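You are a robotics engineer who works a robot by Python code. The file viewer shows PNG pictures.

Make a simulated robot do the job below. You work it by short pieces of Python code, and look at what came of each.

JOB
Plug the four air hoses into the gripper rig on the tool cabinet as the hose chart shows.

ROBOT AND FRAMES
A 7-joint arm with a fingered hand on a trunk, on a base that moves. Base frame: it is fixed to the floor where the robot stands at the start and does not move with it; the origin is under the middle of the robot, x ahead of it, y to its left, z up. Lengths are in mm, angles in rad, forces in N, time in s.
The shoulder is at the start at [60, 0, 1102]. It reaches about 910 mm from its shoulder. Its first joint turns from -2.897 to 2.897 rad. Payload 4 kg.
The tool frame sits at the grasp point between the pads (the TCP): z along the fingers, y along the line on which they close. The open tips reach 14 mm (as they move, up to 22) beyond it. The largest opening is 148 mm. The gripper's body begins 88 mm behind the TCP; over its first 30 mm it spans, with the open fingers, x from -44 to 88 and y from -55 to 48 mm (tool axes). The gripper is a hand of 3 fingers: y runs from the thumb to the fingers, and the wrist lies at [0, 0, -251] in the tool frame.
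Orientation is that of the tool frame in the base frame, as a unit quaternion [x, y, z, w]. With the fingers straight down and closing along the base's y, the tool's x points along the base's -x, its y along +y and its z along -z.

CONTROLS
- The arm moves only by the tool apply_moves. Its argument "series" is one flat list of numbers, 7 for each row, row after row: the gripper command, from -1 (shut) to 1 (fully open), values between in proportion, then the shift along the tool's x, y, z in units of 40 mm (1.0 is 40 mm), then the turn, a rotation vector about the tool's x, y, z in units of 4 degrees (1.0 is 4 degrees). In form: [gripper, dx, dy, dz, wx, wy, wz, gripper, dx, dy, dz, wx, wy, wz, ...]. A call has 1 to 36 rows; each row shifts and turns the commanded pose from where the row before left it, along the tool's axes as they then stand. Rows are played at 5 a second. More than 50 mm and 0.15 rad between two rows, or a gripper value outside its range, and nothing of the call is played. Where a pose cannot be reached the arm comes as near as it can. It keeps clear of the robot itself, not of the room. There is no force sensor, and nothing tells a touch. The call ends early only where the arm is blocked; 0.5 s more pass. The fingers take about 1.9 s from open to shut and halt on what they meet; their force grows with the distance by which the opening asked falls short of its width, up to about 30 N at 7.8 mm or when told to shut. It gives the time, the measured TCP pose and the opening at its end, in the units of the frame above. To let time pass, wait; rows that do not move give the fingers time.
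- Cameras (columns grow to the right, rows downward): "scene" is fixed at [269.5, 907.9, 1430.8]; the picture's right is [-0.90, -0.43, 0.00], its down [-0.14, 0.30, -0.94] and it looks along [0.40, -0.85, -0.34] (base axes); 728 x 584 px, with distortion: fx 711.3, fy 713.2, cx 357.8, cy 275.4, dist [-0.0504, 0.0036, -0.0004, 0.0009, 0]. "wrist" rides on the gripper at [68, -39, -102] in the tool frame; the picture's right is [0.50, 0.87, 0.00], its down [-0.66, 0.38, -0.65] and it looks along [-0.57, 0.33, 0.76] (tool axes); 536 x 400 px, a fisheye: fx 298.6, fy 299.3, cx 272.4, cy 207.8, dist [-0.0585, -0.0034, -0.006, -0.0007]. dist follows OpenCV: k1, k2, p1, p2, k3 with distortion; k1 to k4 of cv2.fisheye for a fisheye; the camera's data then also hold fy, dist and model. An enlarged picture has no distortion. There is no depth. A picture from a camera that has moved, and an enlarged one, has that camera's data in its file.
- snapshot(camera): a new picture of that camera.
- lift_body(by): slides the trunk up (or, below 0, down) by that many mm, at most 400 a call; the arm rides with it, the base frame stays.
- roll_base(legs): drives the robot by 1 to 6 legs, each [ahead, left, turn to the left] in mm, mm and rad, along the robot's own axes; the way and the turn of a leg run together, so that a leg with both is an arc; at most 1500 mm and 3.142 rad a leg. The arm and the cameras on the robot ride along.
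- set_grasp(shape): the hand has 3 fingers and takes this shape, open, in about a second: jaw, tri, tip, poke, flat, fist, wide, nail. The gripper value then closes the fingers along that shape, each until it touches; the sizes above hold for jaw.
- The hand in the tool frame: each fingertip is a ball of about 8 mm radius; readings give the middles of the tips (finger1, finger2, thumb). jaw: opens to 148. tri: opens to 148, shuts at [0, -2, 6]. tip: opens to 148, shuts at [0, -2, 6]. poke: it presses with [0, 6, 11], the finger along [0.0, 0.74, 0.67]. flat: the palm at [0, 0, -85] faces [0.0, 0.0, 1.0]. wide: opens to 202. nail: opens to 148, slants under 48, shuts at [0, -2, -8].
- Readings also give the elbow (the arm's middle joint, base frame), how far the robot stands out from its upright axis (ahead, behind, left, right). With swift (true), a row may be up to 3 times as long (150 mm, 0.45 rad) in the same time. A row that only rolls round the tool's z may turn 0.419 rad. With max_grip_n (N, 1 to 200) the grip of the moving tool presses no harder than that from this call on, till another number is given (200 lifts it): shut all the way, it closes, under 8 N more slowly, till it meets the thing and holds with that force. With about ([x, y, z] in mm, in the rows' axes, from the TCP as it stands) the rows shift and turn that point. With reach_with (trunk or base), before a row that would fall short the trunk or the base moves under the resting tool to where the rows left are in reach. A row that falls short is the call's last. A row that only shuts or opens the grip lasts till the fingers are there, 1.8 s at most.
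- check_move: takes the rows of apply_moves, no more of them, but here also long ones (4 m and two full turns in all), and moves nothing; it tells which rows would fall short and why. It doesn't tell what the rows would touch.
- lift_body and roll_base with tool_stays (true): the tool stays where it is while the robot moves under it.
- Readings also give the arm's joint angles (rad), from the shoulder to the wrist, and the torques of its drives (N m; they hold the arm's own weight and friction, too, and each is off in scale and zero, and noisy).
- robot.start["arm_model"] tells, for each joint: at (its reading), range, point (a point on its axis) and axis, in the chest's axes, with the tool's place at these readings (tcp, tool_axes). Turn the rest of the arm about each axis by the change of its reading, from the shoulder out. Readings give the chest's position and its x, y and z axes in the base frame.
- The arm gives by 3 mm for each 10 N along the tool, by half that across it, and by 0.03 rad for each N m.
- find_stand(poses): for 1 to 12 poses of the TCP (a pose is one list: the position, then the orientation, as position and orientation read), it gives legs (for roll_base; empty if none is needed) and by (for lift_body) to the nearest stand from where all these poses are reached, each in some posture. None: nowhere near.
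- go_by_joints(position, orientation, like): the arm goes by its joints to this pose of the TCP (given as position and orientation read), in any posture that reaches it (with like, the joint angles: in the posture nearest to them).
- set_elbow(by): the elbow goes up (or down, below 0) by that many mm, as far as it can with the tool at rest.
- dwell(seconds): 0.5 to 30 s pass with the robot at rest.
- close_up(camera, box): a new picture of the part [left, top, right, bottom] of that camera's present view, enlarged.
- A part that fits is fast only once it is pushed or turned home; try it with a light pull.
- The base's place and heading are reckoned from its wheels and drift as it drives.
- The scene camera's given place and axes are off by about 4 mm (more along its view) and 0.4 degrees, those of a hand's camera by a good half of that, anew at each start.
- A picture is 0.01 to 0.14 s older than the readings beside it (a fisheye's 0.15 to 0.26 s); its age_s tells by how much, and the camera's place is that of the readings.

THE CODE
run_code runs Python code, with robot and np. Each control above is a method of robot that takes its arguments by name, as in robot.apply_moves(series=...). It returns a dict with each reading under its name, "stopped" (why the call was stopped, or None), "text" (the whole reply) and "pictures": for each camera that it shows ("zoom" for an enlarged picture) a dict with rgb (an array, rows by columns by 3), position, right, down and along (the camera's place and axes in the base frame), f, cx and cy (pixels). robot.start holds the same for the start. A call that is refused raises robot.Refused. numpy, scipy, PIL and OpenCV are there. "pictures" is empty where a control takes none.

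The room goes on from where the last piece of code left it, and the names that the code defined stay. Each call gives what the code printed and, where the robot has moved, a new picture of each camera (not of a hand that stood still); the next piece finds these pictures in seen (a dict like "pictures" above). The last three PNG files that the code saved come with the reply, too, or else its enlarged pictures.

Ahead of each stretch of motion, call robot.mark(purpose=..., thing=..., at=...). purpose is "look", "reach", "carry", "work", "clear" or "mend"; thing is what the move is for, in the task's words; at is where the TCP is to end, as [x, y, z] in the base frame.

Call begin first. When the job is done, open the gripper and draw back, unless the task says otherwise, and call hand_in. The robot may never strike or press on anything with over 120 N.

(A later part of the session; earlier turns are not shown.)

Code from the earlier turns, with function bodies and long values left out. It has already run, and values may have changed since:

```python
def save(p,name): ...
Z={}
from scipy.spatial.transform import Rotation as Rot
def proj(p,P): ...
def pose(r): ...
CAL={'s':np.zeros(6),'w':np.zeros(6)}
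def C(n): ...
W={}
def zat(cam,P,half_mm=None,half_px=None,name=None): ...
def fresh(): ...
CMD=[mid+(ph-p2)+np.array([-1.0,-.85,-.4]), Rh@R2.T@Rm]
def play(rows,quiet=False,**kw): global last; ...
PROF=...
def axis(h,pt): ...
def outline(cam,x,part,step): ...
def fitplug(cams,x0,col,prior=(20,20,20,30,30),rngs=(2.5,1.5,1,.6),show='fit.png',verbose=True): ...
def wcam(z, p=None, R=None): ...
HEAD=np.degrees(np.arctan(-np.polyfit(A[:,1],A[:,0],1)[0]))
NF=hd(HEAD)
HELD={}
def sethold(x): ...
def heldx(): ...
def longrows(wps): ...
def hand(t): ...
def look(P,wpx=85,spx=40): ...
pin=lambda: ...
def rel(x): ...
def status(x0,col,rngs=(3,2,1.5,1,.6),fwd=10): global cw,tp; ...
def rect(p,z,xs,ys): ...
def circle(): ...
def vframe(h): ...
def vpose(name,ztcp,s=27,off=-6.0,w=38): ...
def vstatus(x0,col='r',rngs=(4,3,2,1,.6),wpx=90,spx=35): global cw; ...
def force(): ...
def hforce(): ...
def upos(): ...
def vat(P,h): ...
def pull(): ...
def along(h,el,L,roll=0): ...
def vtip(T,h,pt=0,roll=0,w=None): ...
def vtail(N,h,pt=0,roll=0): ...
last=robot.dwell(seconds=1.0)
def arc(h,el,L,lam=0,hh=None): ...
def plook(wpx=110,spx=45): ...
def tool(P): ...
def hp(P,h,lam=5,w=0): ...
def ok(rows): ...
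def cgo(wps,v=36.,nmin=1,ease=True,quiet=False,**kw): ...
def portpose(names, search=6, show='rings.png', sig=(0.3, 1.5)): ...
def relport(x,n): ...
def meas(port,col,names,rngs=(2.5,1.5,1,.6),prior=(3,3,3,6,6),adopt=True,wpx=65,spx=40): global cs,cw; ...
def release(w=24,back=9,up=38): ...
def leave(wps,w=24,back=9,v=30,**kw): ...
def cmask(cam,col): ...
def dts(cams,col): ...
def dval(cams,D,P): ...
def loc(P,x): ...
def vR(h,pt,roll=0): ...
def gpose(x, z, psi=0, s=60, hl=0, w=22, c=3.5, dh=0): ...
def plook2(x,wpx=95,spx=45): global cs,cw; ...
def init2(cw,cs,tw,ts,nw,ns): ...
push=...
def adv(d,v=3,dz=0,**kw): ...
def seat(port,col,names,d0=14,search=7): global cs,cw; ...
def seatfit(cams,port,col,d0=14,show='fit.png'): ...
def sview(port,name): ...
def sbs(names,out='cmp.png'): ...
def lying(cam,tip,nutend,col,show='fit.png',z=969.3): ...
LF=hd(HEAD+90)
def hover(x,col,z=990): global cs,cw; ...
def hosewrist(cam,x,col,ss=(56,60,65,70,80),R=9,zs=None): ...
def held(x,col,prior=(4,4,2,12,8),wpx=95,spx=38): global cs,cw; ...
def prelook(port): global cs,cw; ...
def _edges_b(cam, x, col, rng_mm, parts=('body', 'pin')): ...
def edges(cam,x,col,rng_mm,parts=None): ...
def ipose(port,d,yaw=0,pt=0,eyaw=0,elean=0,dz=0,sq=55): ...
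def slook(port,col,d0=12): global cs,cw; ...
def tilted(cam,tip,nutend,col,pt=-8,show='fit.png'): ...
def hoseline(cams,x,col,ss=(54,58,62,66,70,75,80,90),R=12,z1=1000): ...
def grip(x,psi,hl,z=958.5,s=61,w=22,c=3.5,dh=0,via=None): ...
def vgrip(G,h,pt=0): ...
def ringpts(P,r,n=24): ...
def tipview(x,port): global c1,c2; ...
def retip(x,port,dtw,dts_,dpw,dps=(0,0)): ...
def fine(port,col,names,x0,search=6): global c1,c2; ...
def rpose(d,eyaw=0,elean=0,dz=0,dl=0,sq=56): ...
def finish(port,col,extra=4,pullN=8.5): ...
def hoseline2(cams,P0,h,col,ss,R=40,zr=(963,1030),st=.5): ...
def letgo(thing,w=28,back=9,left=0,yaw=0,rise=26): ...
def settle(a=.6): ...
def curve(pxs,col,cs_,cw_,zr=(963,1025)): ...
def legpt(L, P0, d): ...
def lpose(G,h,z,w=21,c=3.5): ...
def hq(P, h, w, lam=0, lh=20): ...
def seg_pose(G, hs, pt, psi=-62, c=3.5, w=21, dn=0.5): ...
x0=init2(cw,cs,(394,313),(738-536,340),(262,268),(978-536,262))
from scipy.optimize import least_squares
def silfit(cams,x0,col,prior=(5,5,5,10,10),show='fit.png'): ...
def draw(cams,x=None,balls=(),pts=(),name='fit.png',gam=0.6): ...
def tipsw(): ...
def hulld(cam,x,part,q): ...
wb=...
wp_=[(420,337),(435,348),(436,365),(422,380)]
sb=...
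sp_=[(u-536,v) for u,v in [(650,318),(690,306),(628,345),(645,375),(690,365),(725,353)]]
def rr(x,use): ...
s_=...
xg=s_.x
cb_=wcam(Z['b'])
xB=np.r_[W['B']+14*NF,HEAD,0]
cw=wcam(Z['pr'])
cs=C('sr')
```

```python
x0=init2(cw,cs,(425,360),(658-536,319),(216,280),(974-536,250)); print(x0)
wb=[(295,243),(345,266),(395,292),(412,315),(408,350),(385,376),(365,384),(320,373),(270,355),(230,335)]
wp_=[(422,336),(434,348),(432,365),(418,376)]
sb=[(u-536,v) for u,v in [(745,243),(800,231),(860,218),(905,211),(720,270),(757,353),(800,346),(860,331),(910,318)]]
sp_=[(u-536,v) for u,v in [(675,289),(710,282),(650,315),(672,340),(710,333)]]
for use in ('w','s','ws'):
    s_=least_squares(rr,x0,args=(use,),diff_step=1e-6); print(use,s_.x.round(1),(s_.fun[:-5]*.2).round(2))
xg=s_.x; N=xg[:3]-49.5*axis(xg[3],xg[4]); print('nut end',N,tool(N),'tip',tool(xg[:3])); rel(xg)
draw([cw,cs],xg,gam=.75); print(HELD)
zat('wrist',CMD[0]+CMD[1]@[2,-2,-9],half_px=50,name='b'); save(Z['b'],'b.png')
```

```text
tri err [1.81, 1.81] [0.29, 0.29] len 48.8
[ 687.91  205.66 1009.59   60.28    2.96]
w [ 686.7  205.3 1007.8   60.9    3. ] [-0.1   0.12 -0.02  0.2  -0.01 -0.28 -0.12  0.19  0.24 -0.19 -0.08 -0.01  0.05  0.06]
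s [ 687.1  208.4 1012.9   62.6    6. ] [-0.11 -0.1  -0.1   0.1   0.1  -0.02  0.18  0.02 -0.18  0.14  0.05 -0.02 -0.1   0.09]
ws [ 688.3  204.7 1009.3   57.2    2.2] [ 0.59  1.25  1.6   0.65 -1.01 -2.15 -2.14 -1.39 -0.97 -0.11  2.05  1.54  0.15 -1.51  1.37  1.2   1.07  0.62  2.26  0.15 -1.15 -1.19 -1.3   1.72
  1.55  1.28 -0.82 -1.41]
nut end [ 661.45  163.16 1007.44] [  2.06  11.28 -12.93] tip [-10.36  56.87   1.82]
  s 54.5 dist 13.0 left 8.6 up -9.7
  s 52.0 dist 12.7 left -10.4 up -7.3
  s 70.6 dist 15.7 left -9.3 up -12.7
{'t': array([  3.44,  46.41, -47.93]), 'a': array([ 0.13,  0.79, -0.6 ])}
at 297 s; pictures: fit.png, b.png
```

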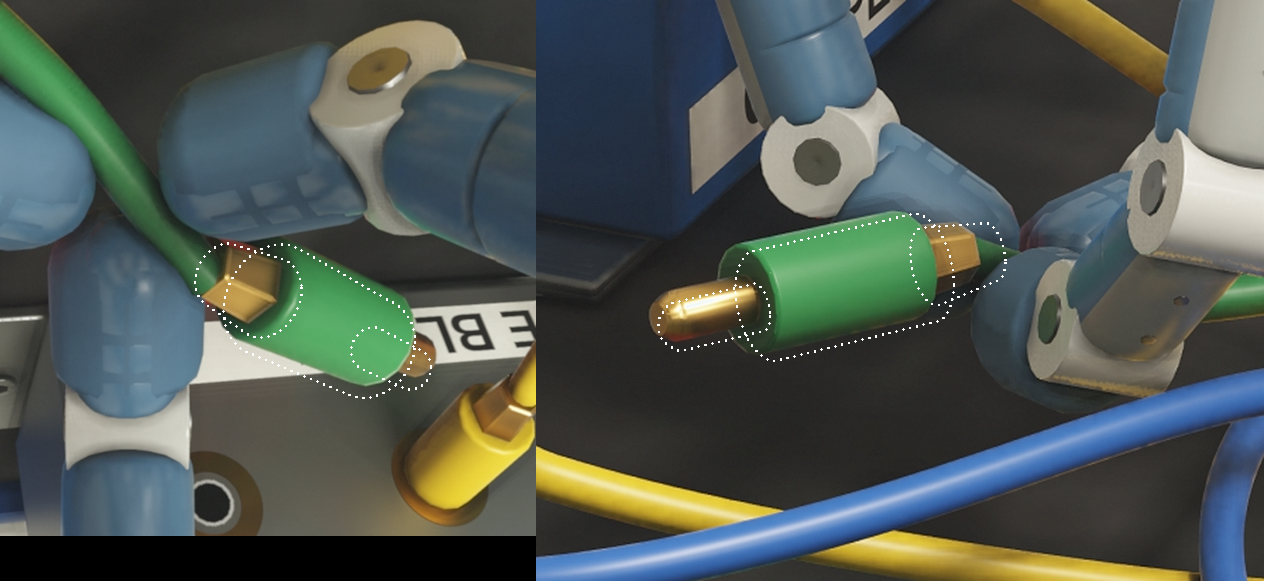

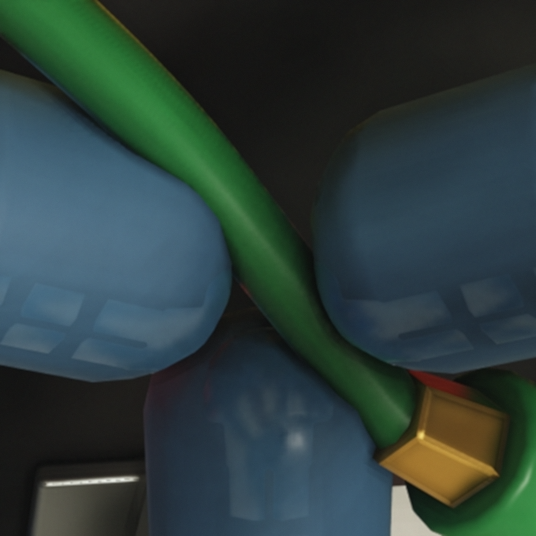

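```python
xh=np.array([687.3,205.3,1008.3,60.5,3.5]); sethold(xh)
play([[-1,0,0,0,0,0,0]],max_grip_n=18,quiet=True); print('18 N',last['grip_width'],last['fingertips'])
tg=ipose('C',-18,yaw=9,pt=2); print(tg[0],tg[1])
robot.mark(purpose='carry',thing='green hose plug to VALVE C',at=[float(v) for v in tg[0]])
cgo([tg],v=8,nmin=8)
look(W['C']-45*NF,wpx=95,spx=36); cw=wcam(Z['pr']); cs=C('sr'); draw([cw,cs],heldx(),pts=list(ringpts(W['C'],10.5,16))+[W['C']],gam=.75)
```

```text
held tip [-9.12 56.84  2.7 ] axis [-0.2   0.94  0.27]
18 N 5.4 [[10.7, 6.6, -6.7], [-8.3, 3.9, -8.0], [0.1, -12.7, -8.0]]
[667.3  173.68 996.97] [[-0.4   0.87  0.3 ]
 [ 0.92  0.4   0.06]
 [-0.06  0.3  -0.95]]
t 299.8 stopped None tcp [667.8 172.6 997.1] pinch [677.78 176.88 994.21] head -155.76 lean 17.74 roll -3.75 w 5.0
  tips [[10.7, 6.6, -6.7], [-8.3, 3.9, -8.0], [0.1, -12.7, -8.0]] 
  q [-0.173, 0.513, -0.271, 1.639, 0.319, 0.726, -0.689] elbow [303.4, 195.1, 1378.9] 
  tq [-0.9, -13.25, -0.94, -6.18, 0.15, -0.16, 0.09]
  meas-cmd [ 0.5  -1.08  0.13] [-0.15 -0.02  0.8 ] fk-cmd [-1.02  0.03  1.25] chest [46.1, 171.3, 1101.7]
at 300 s; pictures: scene, wrist, fit.png
```

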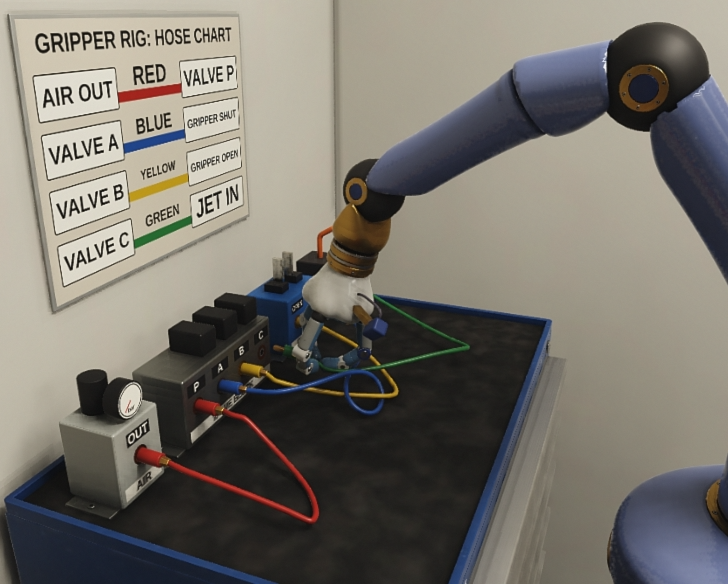

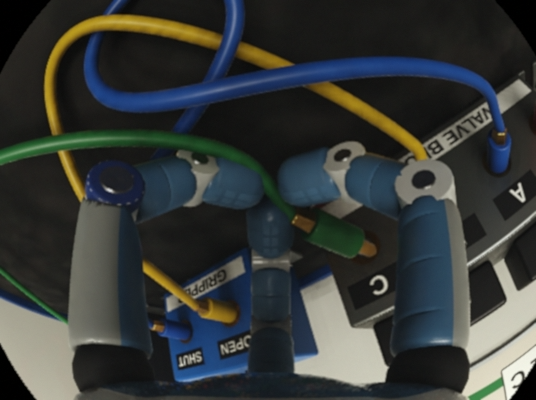

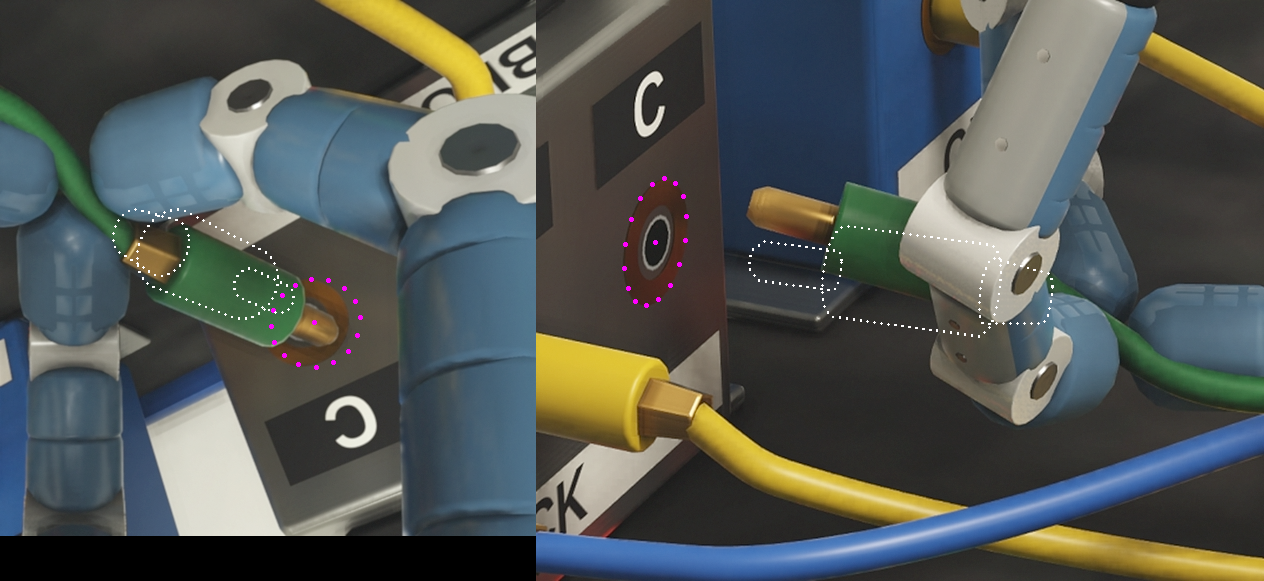

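```python
x0=init2(cw,cs,(333,338),(750-536,204),(132,243),(1062-536,268)); print(x0)
xg=fitplug([cw,cs],x0,'g',prior=(4,4,4,8,8),rngs=(2,1.5,1,.6)); print(relport(xg,'C')); rel(xg)
N=xg[:3]-49.5*axis(xg[3],xg[4]); print('nut end',N,tool(N),'tip',tool(xg[:3]))
```

```text
tri err [0.04, 0.04] [0.77, 0.77] len 52.0
[ 717.34  194.16 1025.42   17.38   10.17]
plug [ 716.55  194.97 1026.33   26.36   20.72] sd [0.45 0.41 0.29 1.41 1.22] n [45, 59] med 0.23389530420854426
[-22.14   7.15  14.39  23.29  20.72]
  s 53.2 dist 14.1 left 13.8 up -2.8
  s 56.3 dist 5.0 left -5.0 up -0.1
  s 72.7 dist 3.9 left 3.9 up 0.2
nut end [ 675.07  174.41 1008.81] [-3.16 10.57 -8.91] tip [ -1.89  59.96 -11.91]
at 300 s; pictures: fit.png
```

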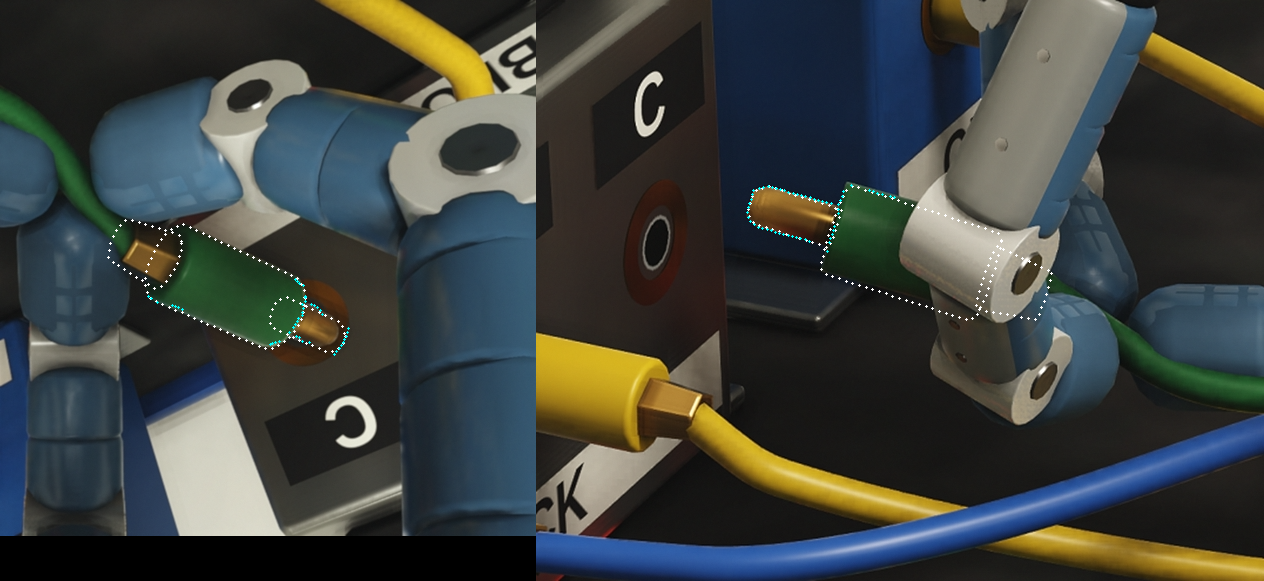

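```python
look([705,188,1018],wpx=62,spx=24); cw=wcam(Z['pr'],*pose(last)); cs=C('sr')
draw([cw,cs],None,pts=list(ringpts(W['C'],10.5,16))+[W['C']],gam=.65)
zat('wrist',W['OPEN'],half_px=70,name='b'); draw([wcam(Z['b'],*pose(last))],None,pts=list(ringpts(W['OPEN'],10.5,16))+list(ringpts(W['SHUT'],10.5,16)),name='b.png')
zat('wrist',W['A'],half_px=40,name='a'); draw([wcam(Z['a'],*pose(last))],None,pts=list(ringpts(W['A'],10.5,16)),name='a.png')
```

```text
at 300 s; pictures: fit.png, b.png, a.png
```

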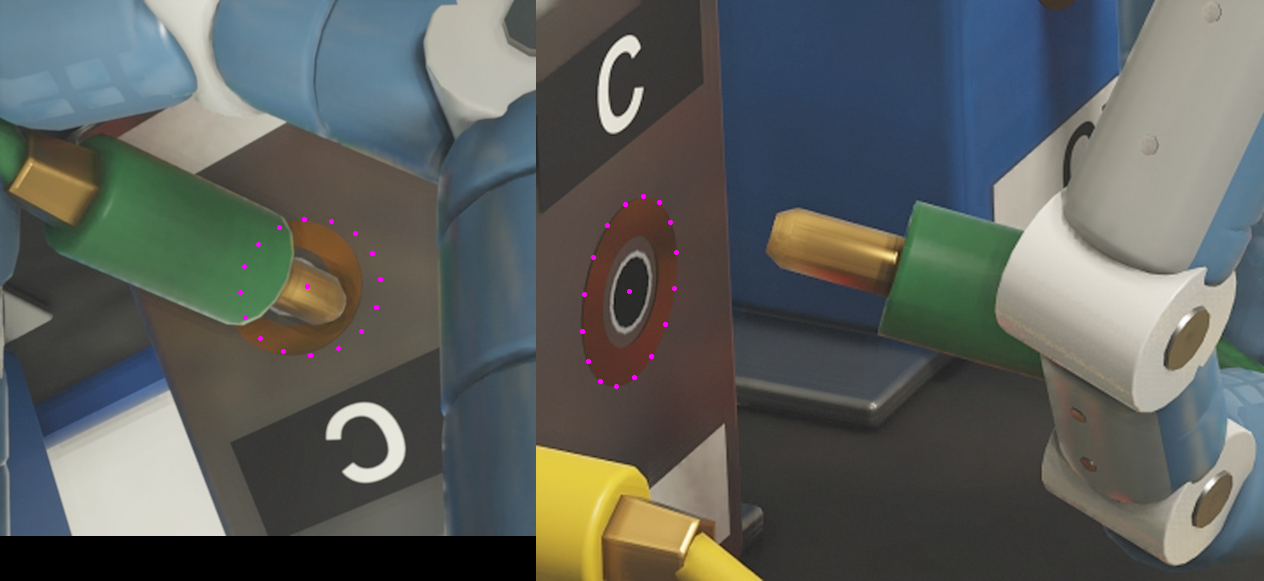

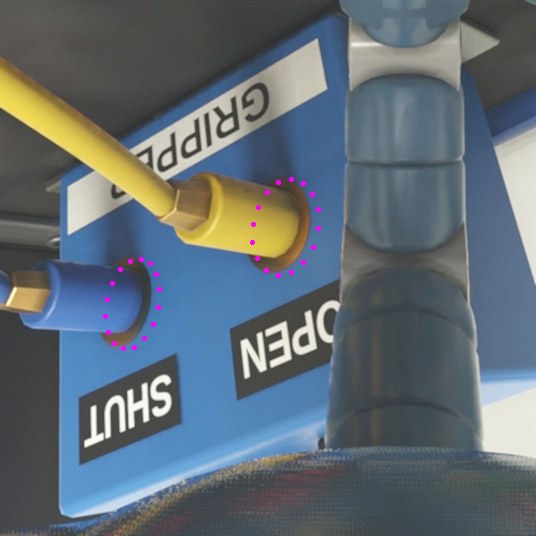

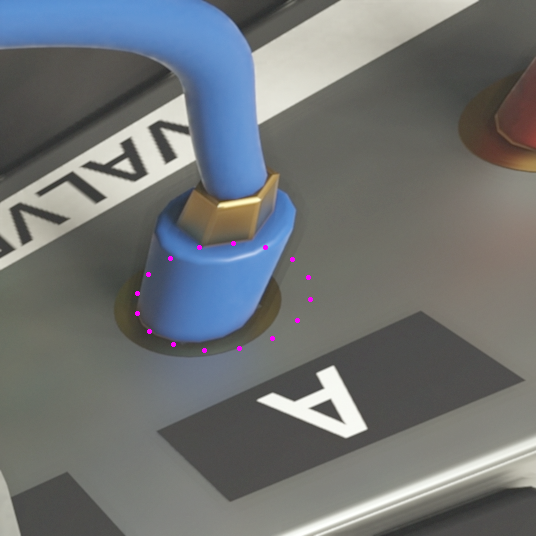

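```python
def ringd(cam,n,q,r):
    H=proj(cam,np.array(ringpts(W[n],r,90))); A=H; B=np.roll(H,-1,0); d=B-A; nn=np.column_stack([d[:,1],-d[:,0]]); nn/=np.linalg.norm(nn,axis=1)[:,None]
    nn*=np.sign(((A-H.mean(0))*nn).sum(1))[:,None]; q=np.array(q,float)
    return ((q[:,None,:]-A[None])*nn[None]).sum(2).max(1)/(cam['f']/((W[n]-cam['position'])@cam['along']))
def posefit(picks,sig=(0.4,2.)):
    def ps(x): return CMD[0]+x[3:6],Rot.from_rotvec(np.radians(x[:3])).as_matrix()@CMD[1]
    def r(x): return np.r_[np.concatenate([ringd(wcam(z,*ps(x)),n,q,10.3+x[6])/(.15 if n=='C' else .35) for z,n,q in picks]),x[:3]/sig[0],x[3:6]/sig[1],x[6]/.3]
    s=least_squares(r,np.zeros(7)+1e-3,diff_step=None); print('corr',s.x.round(2),'res',s.fun[:-7].round(1)); return ps(s.x)
pp,RR=posefit([(Z['pr'],'C',[(300,221),(335,232),(358,260),(362,290),(350,322),(325,346),(290,355),(258,346),(241,328)]),
 (Z['b'],'OPEN',[(283,181),(300,190),(310,215),(305,245),(288,267),(270,272),(253,258)]),(Z['b'],'SHUT',[(135,259),(149,275),(150,300),(140,330),(120,346),(104,337)]),
 (Z['a'],'A',[(115,315),(125,340),(160,355),(200,357),(245,343),(275,318),(281,298),(270,280),(125,285)])])
cw=wcam(Z['pr'],pp,RR)
wb=[(120,141),(180,168),(240,195),(280,217),(293,245),(287,280),(265,311),(240,324),(190,307),(130,280),(60,250)]
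wp_=[(305,262),(333,280),(345,298),(340,315),(322,324),(295,313)]
sb=[(u-536,v) for u,v in [(925,203),(970,216),(1015,229),(908,230),(897,268),(885,312),(890,339),(950,355),(1020,373)]]
sp_=[(u-536,v) for u,v in [(800,209),(850,223),(895,236),(777,214),(768,240),(790,267),(840,281),(880,292)]]
x0=np.array([717.3,195,1025.4,20,13])
for use in ('w','s','ws'):
    s_=least_squares(rr,x0,args=(use,),diff_step=1e-6); print(use,s_.x.round(1),(s_.fun[:-5]*.2).round(2))
xg=s_.x; print(relport(xg,'C')); N=xg[:3]-49.5*axis(xg[3],xg[4]); print('nut end',N,RR.T@(N-pp),'tip',RR.T@(xg[:3]-pp))
draw([cw,cs],xg,pts=list(ringpts(W['C'],10.3,16))+[W['C']],gam=.65)
```

```text
corr [-0.01 -0.15  1.49 -0.72  0.35  1.48  0.04] res [ 0.8  0.7  0.5 -0.2 -0.8  0.3  0.9  0.7 -1.7 -1.3 -1.3 -0.2  0.1  0.  -0.  -1.1 -0.2 -0.2 -0.8 -0.5 -0.2 -0.2 -0.1  1.7  0.7  0.2 -0.5  0.2  0.9
 -0.7  0.2]
w [ 719.1  195.4 1024.8   24.5   16.4] [-0.14  0.02  0.19 -0.06  0.04 -0.03 -0.    0.09  0.1  -0.13  0.02  0.24 -0.37 -0.04  0.04 -0.04 -0.17]
s [ 718.1  192.9 1025.    23.    16.9] [ 0.01 -0.01 -0.03  0.01 -0.01 -0.1   0.19  0.08 -0.11 -0.07 -0.04 -0.06  0.03  0.09 -0.09 -0.11 -0.15]
ws [ 716.2  195.7 1026.3   24.5   17.2] [-0.38 -0.14  0.11 -0.08  0.07 -0.   -0.03 -0.1  -0.15 -0.29 -0.26  0.37 -0.19 -0.17 -0.34 -0.43 -0.46  0.09  0.04 -0.01  0.07  0.04  0.03  0.06
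 -0.   -0.14  0.12  0.1   0.05  0.28  0.27 -0.29 -0.27 -0.28]
[-22.49   7.94  14.41  21.43  17.22]
nut end [ 673.13  176.13 1011.68] [ -1.71  10.47 -10.48] tip [ -2.99  59.96 -10.17]
at 300 s; pictures: fit.png
```

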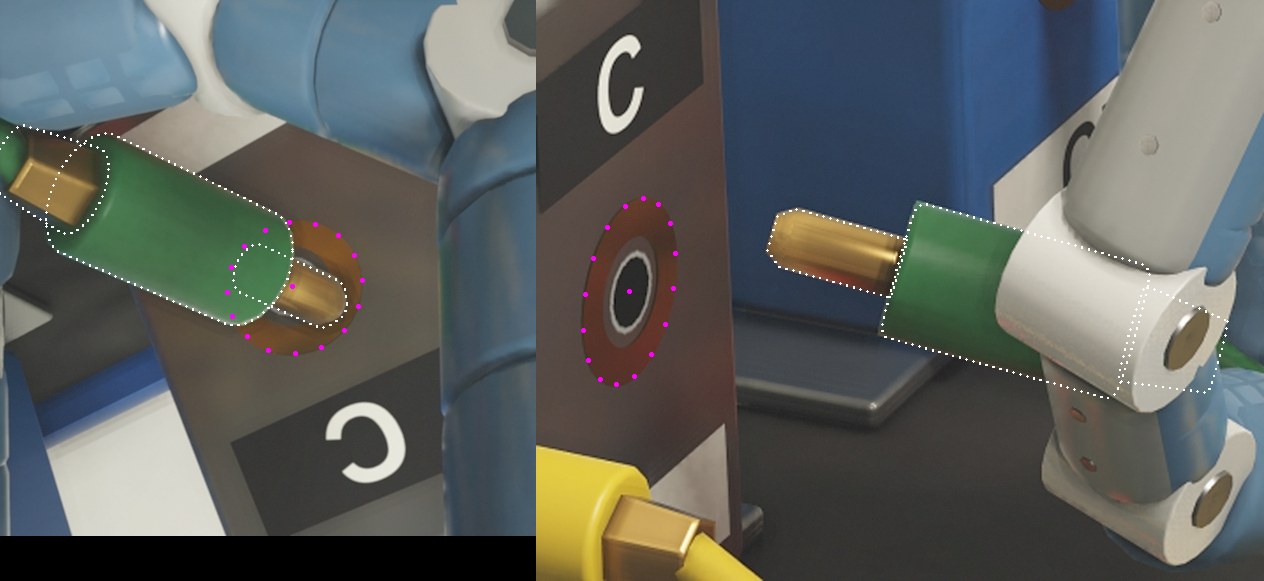

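```python
CMD[0],CMD[1]=pp,RR; sethold(xg)
def cpose(d,yaw,pt,roll=3,dl=0,dz=0): return vtip(W['C']+d*NF+dl*LF+[0,0,dz],HEAD+yaw,pt,roll,0)
tg=cpose(-7,7,5); print(tg[0],tg[1])
robot.mark(purpose='carry',thing='green hose plug to VALVE C',at=[float(v) for v in tg[0]])
cgo([tg],v=6,nmin=5)
look([712,187,1012],wpx=62,spx=24); cw=wcam(Z['pr']); cs=C('sr')
draw([cw,cs],heldx(),pts=list(ringpts(W['C'],10.3,16))+[W['C']],gam=.65)
```

```text
held tip [ -2.99  59.96 -10.17] axis [-0.03  1.    0.01]
[673.8  180.31 996.29] [[-0.2   0.98  0.08]
 [ 0.98  0.2   0.07]
 [ 0.05  0.09 -0.99]]
t 301.2 stopped None tcp [673.7 180.5 994.2] pinch [683.5  182.63 989.13] head -169.14 lean 6.09 roll 2.83 w 5.1
  tips [[10.7, 6.6, -6.7], [-7.3, 3.7, -7.9], [0.1, -12.7, -8.0]] 
  q [-0.194, 0.688, -0.333, 1.326, 0.318, 1.094, -0.386] elbow [346.3, 207.6, 1340.5] 
  tq [-0.26, -16.48, -1.08, -5.83, 0.21, -0.07, 0.02]
  meas-cmd [-0.1   0.19 -2.09] [-0.03  0.04 -0.95] fk-cmd [-0.01  1.25 -0.3 ] chest [46.2, 171.4, 1101.7]
at 301 s; pictures: scene, wrist, fit.png
```

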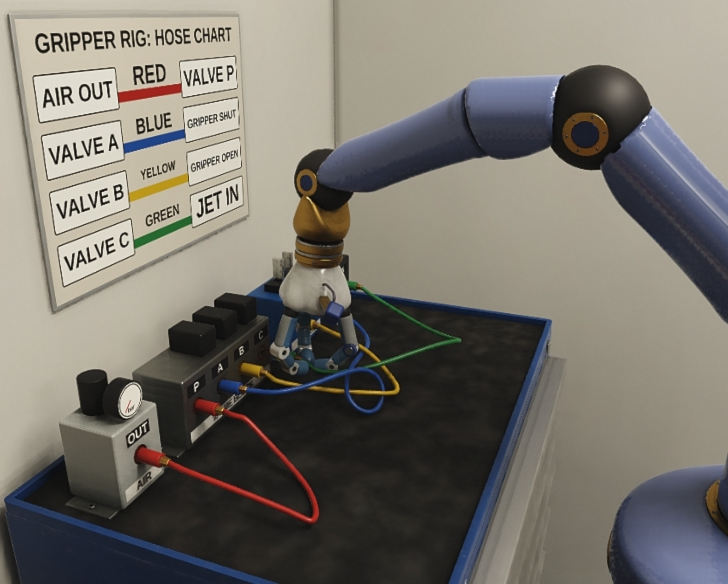

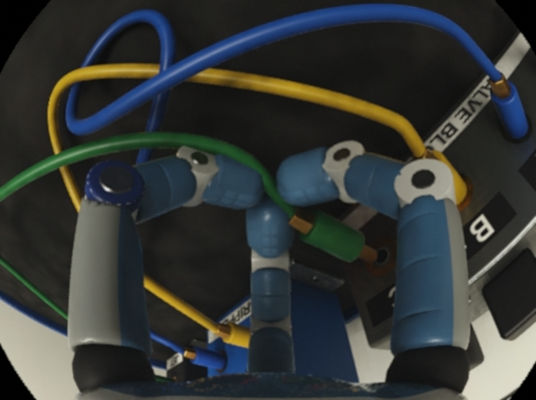

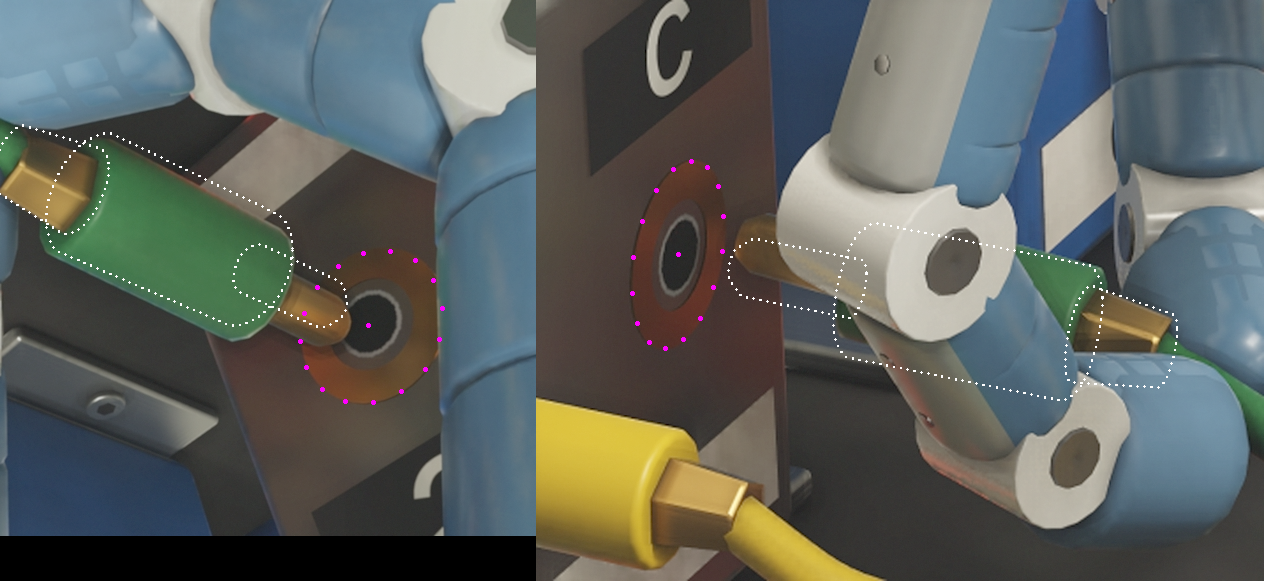

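```python
wb=[(125,146),(180,175),(240,206),(280,232),(292,258),(287,292),(265,325),(240,340),(200,324),(130,290),(55,255)]
wp_=[(310,283),(337,298),(350,320),(343,338),(320,346),(290,335)]
sb=[(u-536,v) for u,v in [(1020,246),(1060,257),(1098,268),(843,335),(840,315)]]
sp_=[(u-536,v) for u,v in [(765,216),(742,226),(735,248),(755,272),(790,283),(825,293)]]
x0=heldx()+[0,0,2.5,0,3]
for use in ('w','s','ws'):
    s_=least_squares(rr,x0,args=(use,),diff_step=1e-6); print(use,s_.x.round(1),(s_.fun[:-5]*.2).round(2))
xg=s_.x; print(relport(xg,'C')); N=xg[:3]-49.5*axis(xg[3],xg[4]); print('nut end',N,tool(N),'tip',tool(xg[:3]))
zw=zat('wrist',W['C']-5*NF,half_px=26,name='tw'); zs=zat('scene',W['C']-5*NF,half_px=12,name='ts'); c1,c2=wcam(zw),C(zs)
draw([c1,c2],xg,pts=list(ringpts(W['C'],10.3,16))+[W['C']],gam=.6)
```

```text
w [ 732.2  187.7 1014.6    9.6    8.8] [-0.03  0.04  0.19 -0.26 -0.12 -0.03  0.08  0.22 -0.2  -0.16  0.06  0.14  0.05  0.07 -0.05 -0.1   0.32]
s [ 734.3  183.7 1012.5   11.9   10.9] [ 0.01  0.03 -0.01  0.11 -0.06 -0.11 -0.02 -0.01 -0.14 -0.01  0.  ]
ws [ 731.7  187.9 1014.9    9.9    9.4] [-0.11 -0.03  0.14 -0.28  0.04  0.19  0.3   0.36 -0.19 -0.12  0.12  0.11  0.03  0.08 -0.03 -0.11  0.32 -0.22 -0.23 -0.17 -0.03 -0.39 -0.18 -0.22
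 -0.19 -0.1   0.04  0.07]
[-7.38 -0.69  2.98  6.79  9.41]
nut end [ 683.59  179.56 1006.82] [-2.21 10.4  -9.71] tip [ -3.46  59.77 -13.21]
at 301 s; pictures: fit.png
```

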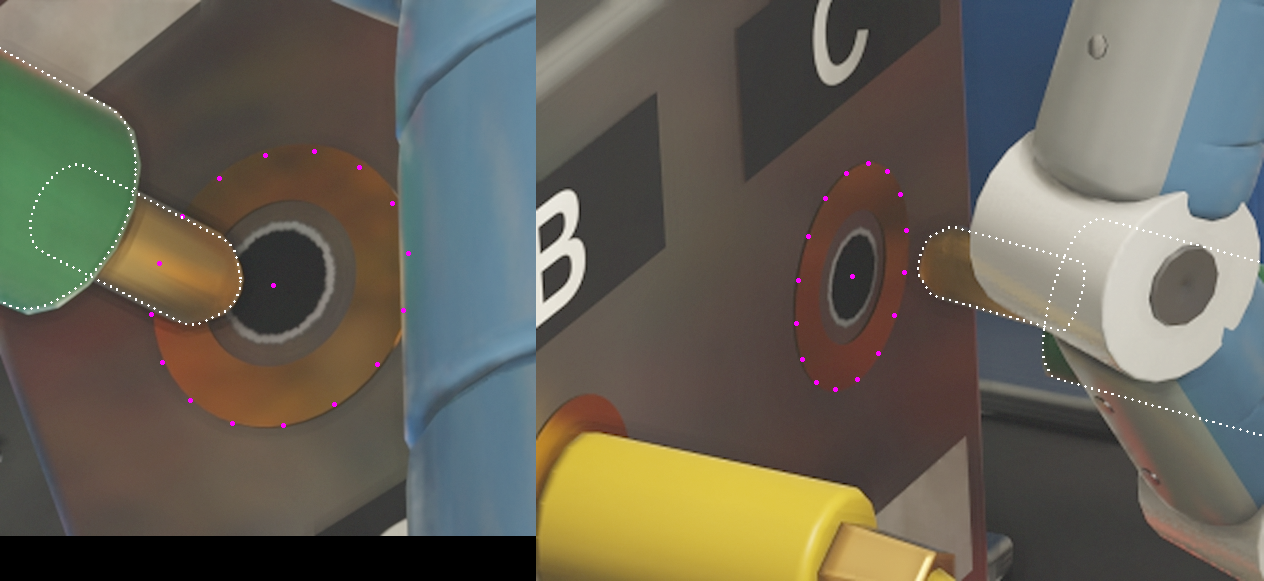

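```python
sethold(xg)
tg=cpose(-2.2,6,5,dl=0.3,dz=-0.8); print(tg[0])
robot.mark(purpose='work',thing='green hose plug into VALVE C',at=[float(v) for v in tg[0]])
cgo([tg],v=3,nmin=3)
fresh(); zw=zat('wrist',W['C']-5*NF,half_px=26,name='tw'); zs=zat('scene',W['C']-5*NF,half_px=12,name='ts'); c1,c2=wcam(zw),C(zs)
draw([c1,c2],heldx(),pts=list(ringpts(W['C'],10.3,16))+[W['C']],gam=.6); print(pull(), last['fingertips'])
```

```text
held tip [ -3.46  59.77 -13.21] axis [-0.03  1.   -0.07]
[677.57 182.17 997.04]
t 302.5 stopped None tcp [677.6 182.4 995.4] pinch [687.   184.34 989.55] head -170.0 lean 2.83 roll 2.69 w 4.4
  tips [[11.2, 5.3, -7.8], [-6.6, 3.7, -9.3], [0.1, -12.7, -8.0]] 
  q [-0.19, 0.763, -0.34, 1.19, 0.3, 1.227, -0.337] elbow [361.2, 207.1, 1322.9] 
  tq [-0.03, -17.11, -1.42, -5.91, 0.13, -0.01, 0.03]
  meas-cmd [ 0.03  0.23 -1.64] [-0.3   0.1  -0.79] fk-cmd [ 0.19  0.83 -1.15] chest [46.4, 171.5, 1101.7]
[-0.24 -0.29] [[11.2, 5.3, -7.8], [-6.6, 3.7, -9.3], [0.1, -12.7, -8.0]]
at 303 s; pictures: scene, wrist, fit.png
```

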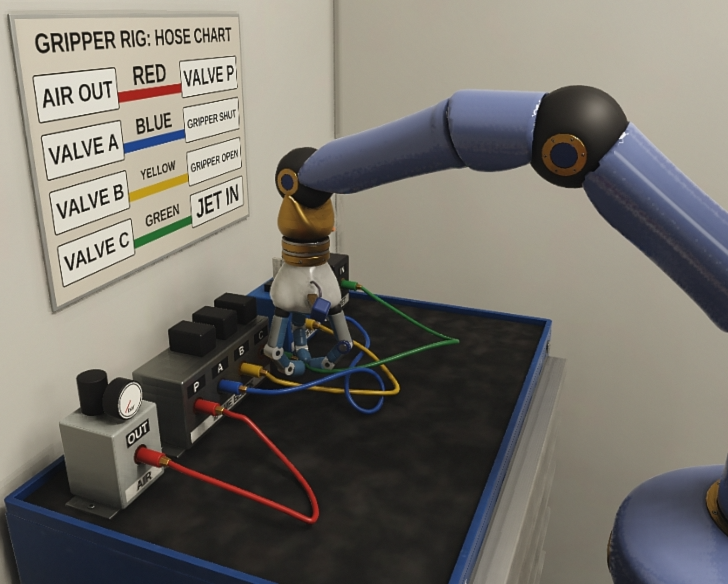

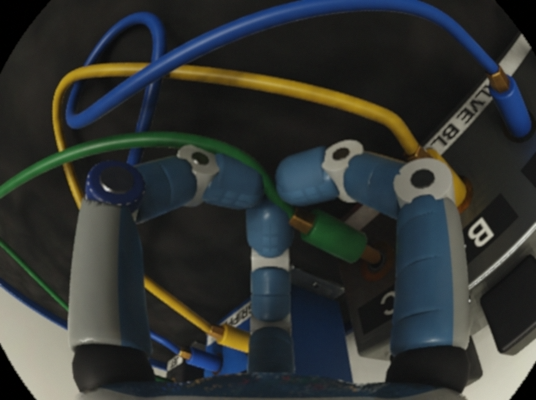

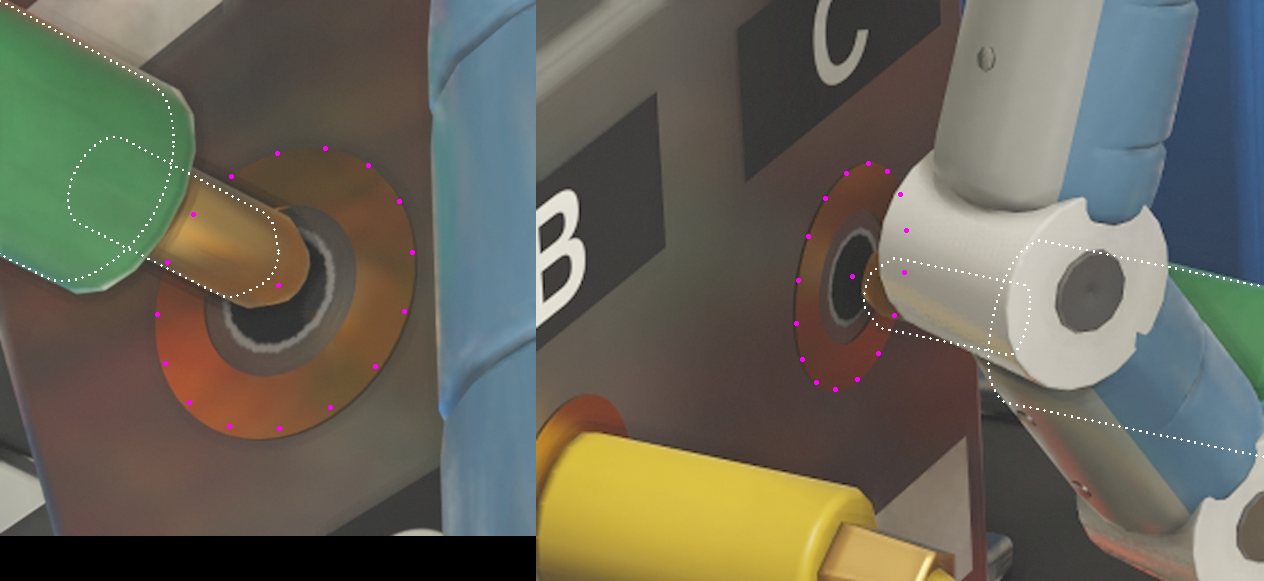

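```python
pp,RR=posefit([(Z['tw'],'C',[(330,149),(375,167),(405,205),(416,255),(407,315),(378,372),(330,418),(265,439),(215,427),(178,393),(158,345),(156,300),(270,157)])],sig=(.2,1.))
cw=wcam(Z['tw'],pp,RR); cs=c2
wb=[(60,30),(130,62),(180,90),(194,130),(190,185),(160,245),(120,283),(85,294),(20,268)]
wp_=[(200,172),(250,197),(290,217),(306,245),(308,275),(295,297),(265,308),(230,297),(170,270)]
sb=[(u-536,v) for u,v in [(1175,265),(1260,286)]]
sp_=[(u-536,v) for u,v in [(875,255),(863,275),(866,300),(880,316)]]
x0=heldx()+[0,1.5,1.5,2,1]
for use in ('w','ws'):
    s_=least_squares(rr,x0,args=(use,),diff_step=1e-6); print(use,s_.x.round(1),(s_.fun[:-5]*.2).round(2),relport(s_.x,'C'))
xg=s_.x
draw([cw,cs],xg,pts=list(ringpts(W['C'],10.3,16))+[W['C'],xg[:3]],gam=.6)
```

```text
corr [ 0.   -0.   -0.03  0.04  0.05 -0.31  0.22] res [ 0.2  0.5  0.2 -0.4 -0.7 -0.2  0.7  0.9 -0.2 -0.9 -0.2  0.7 -0.3]
w [ 733.9  192.2 1015.3   10.7    5.8] [-0.16  0.08  0.12  0.   -0.02 -0.05  0.08 -0.02 -0.08  0.04  0.05  0.05 -0.1  -0.05  0.13 -0.01 -0.01  0.11] [-5.01  3.47  3.42  7.67  5.77]
ws [ 736.1  191.2 1013.7   10.7    7.5] [-0.23  0.1   0.12  0.    0.07  0.14  0.34  0.28  0.29  0.09  0.16  0.22 -0.01 -0.03  0.09 -0.03 -0.02  0.19 -0.23 -0.32 -0.29 -0.33 -0.23  0.08] [-2.77  2.37  1.72  7.65  7.51]
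at 303 s; pictures: fit.png
```

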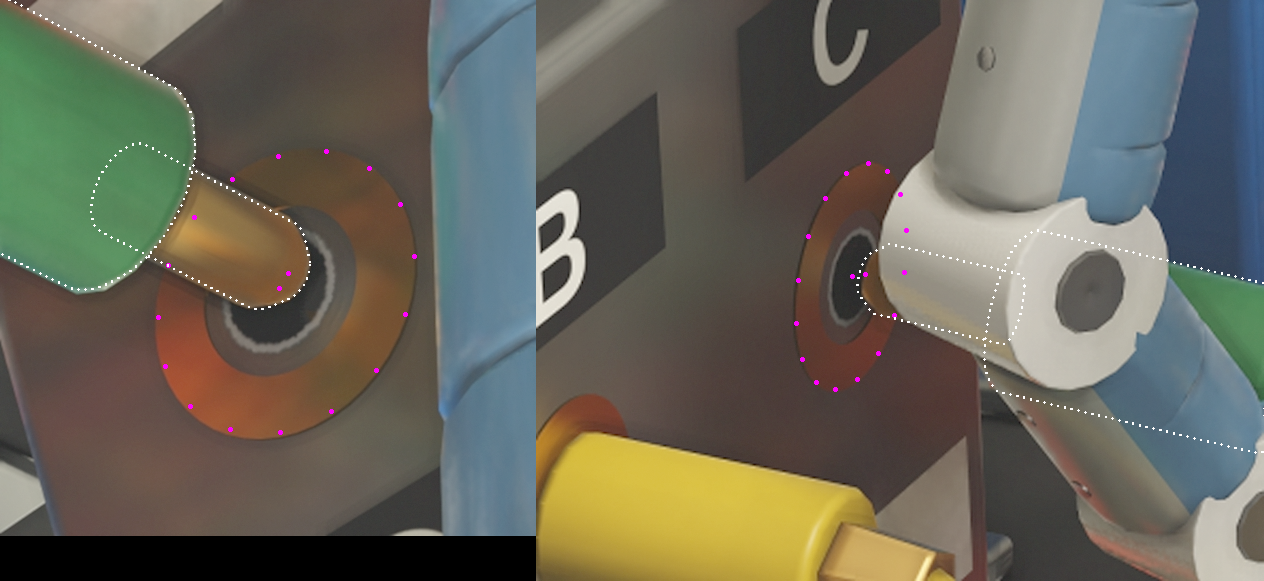

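```python
CMD[0],CMD[1]=pp,RR; sethold(xg)
cgo([(CMD[0]+1.0*NF-2.2*LF+[0,0,-1.5],CMD[1],0)],v=2,nmin=2)
fresh(); zw=zat('wrist',W['C']-5*NF,half_px=26,name='tw'); zs=zat('scene',W['C']-5*NF,half_px=12,name='ts'); c1,c2=wcam(zw),C(zs)
draw([c1,c2],heldx(),pts=list(ringpts(W['C'],10.3,16))+[W['C']],gam=.6); print(pull(), last['fingertips'],relport(heldx(),'C'))
```

```text
held tip [ -1.21  59.48 -15.93] axis [ 0.01  0.99 -0.11]
t 303.6 stopped None tcp [679.3 179.6 994.7] pinch [688.7  181.54 988.85] head -170.0 lean 2.83 roll 2.69 w 3.9
  tips [[11.2, 5.3, -7.8], [-6.5, 3.3, -9.4], [-0.5, -11.1, -7.9]] 
  q [-0.183, 0.768, -0.34, 1.183, 0.3, 1.23, -0.34] elbow [362.7, 206.3, 1320.9] 
  tq [-0.61, -16.88, -1.43, -5.83, 0.13, -0.01, 0.08]
  meas-cmd [ 0.57 -0.48 -0.53] [-0.3   0.1  -0.75] fk-cmd [ 0.1  -0.69 -0.  ] chest [46.3, 171.4, 1101.7]
[-0.24 -0.3 ] [[11.2, 5.3, -7.8], [-6.5, 3.3, -9.4], [-0.5, -11.1, -7.9]] [-1.77  0.17  0.22  7.65  7.51]
at 304 s; pictures: scene, wrist, fit.png
```

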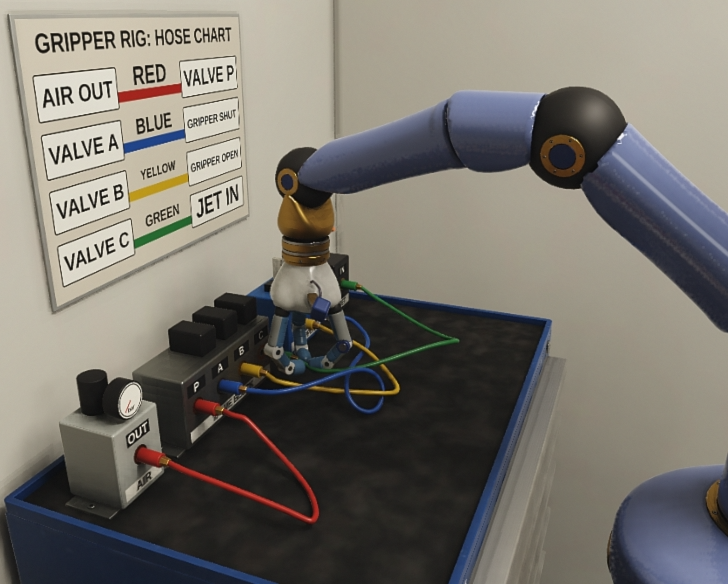

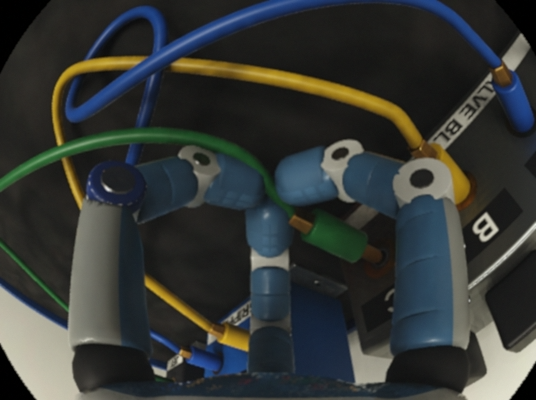

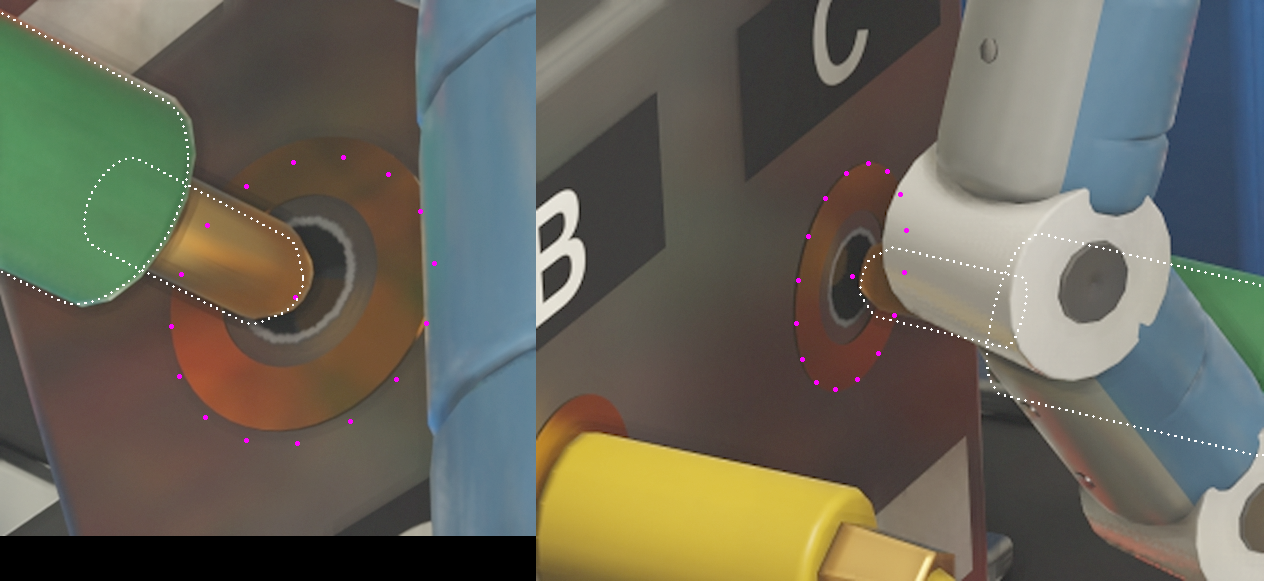

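```python
F0=pull()
cgo([(CMD[0]+5.5*NF-0.4*LF+[0,0,-0.7],CMD[1],0)],v=2.5,nmin=3); print('F',push(),(pull()-F0).round(1))
fresh(); zw=zat('wrist',W['C']-12*NF,half_px=45,name='tw'); zs=zat('scene',W['C']-25*NF,half_px=28,name='ts'); c1,c2=wcam(zw),C(zs)
draw([c1,c2],heldx(),pts=list(ringpts(W['C'],10.3,16))+[W['C']],gam=.6); print(last['fingertips'],relport(heldx(),'C'))
```

```text
t 304.9 stopped None tcp [685.5 180.1 993.7] pinch [694.9  182.04 987.85] head -170.0 lean 2.83 roll 2.69 w 3.9
  tips [[11.3, 4.8, -6.6], [-6.5, 3.3, -9.4], [0.7, -12.4, -7.9]] 
  q [-0.178, 0.787, -0.337, 1.15, 0.302, 1.243, -0.337] elbow [366.4, 206.5, 1313.6] 
  tq [-0.33, -17.78, -1.33, -6.39, 0.29, -0.62, 0.02]
  meas-cmd [ 1.26  0.12 -0.83] [-0.3   0.1  -0.75] fk-cmd [-0.03  0.39 -0.06] chest [46.0, 171.3, 1101.7]
F 2.5 [ 0.2 -2.5]
[[11.3, 4.8, -6.6], [-6.5, 3.3, -9.4], [0.7, -12.4, -7.9]] [ 3.73 -0.23 -0.48  7.65  7.51]
at 305 s; pictures: scene, wrist, fit.png
```

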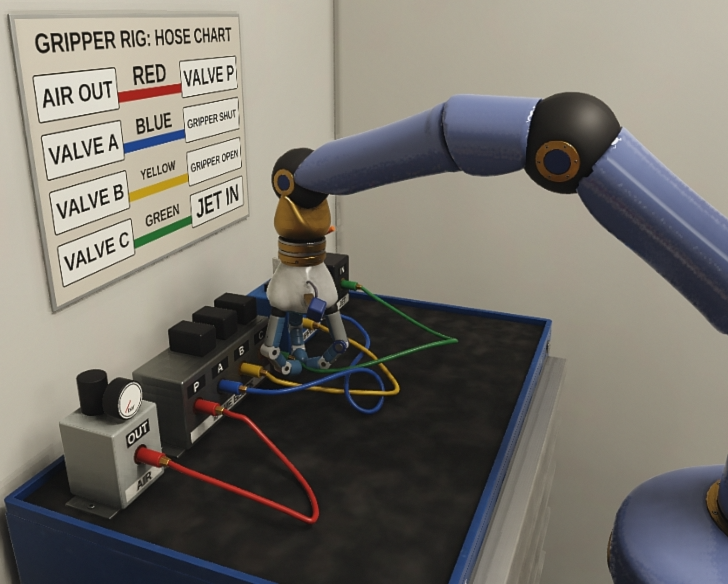

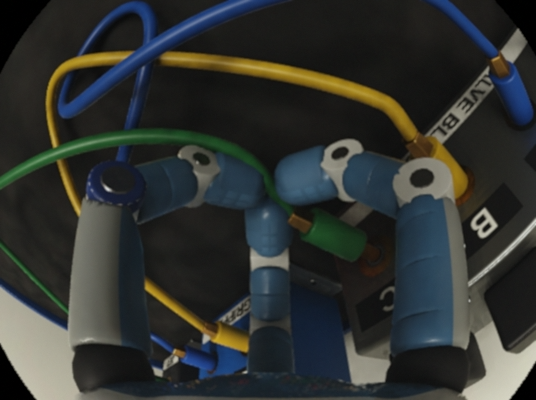

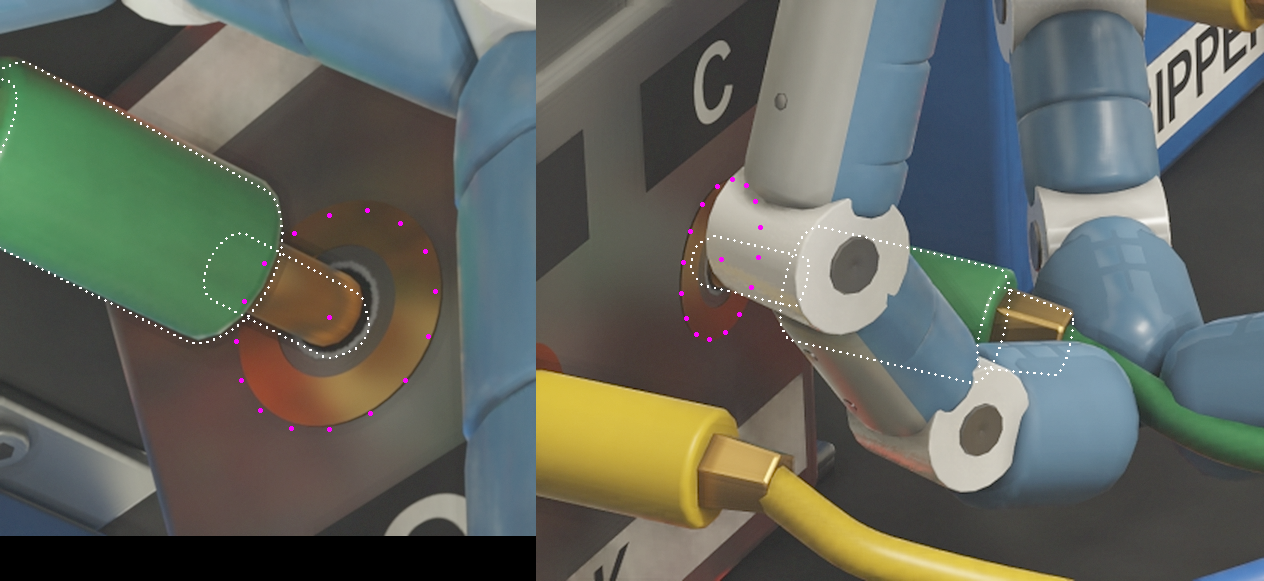

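```python
tg=rpose(5.5,-3,-1,dz=5.5,dl=5.0,sq=49.5); print(tg[0]-CMD[0])
cgo([tg],v=3,nmin=3,max_grip_n=25); print('F',push(),(pull()-F0).round(1))
fresh(); zw=zat('wrist',W['C']-18*NF,half_px=62,name='tw'); zs=zat('scene',W['C']-25*NF,half_px=28,name='ts'); c1,c2=wcam(zw),C(zs)
draw([c1,c2],np.r_[W['C']+9*NF,HEAD,0],pts=list(ringpts(W['C'],10.3,16))+[W['C']],gam=.6); print(last['fingertips'],relport(heldx(),'C'))
```

```text
[5.06 5.83 5.68]
t 306.3 stopped None tcp [690.7 184.  999.5] pinch [700.07 185.42 993.46] head -173.28 lean 2.96 roll 2.94 w 2.3
  tips [[12.1, 3.4, -8.0], [-5.9, 1.1, -10.0], [-0.5, -9.6, -8.1]] 
  q [-0.175, 0.819, -0.342, 1.075, 0.312, 1.307, -0.271] elbow [373.3, 205.8, 1308.6] 
  tq [-0.3, -17.43, -1.12, -7.51, 0.44, -0.62, 0.04]
  meas-cmd [ 1.39 -1.8  -0.71] [-0.2   0.34 -0.96] fk-cmd [-0.49 -1.05 -0.37] chest [46.0, 171.3, 1101.7]
F 2.7 [-0.6 -2.8]
[[12.1, 3.4, -8.0], [-5.9, 1.1, -10.0], [-0.5, -9.6, -8.1]] [9.61 2.21 4.17 4.63 6.51]
at 306 s; pictures: scene, wrist, fit.png
```

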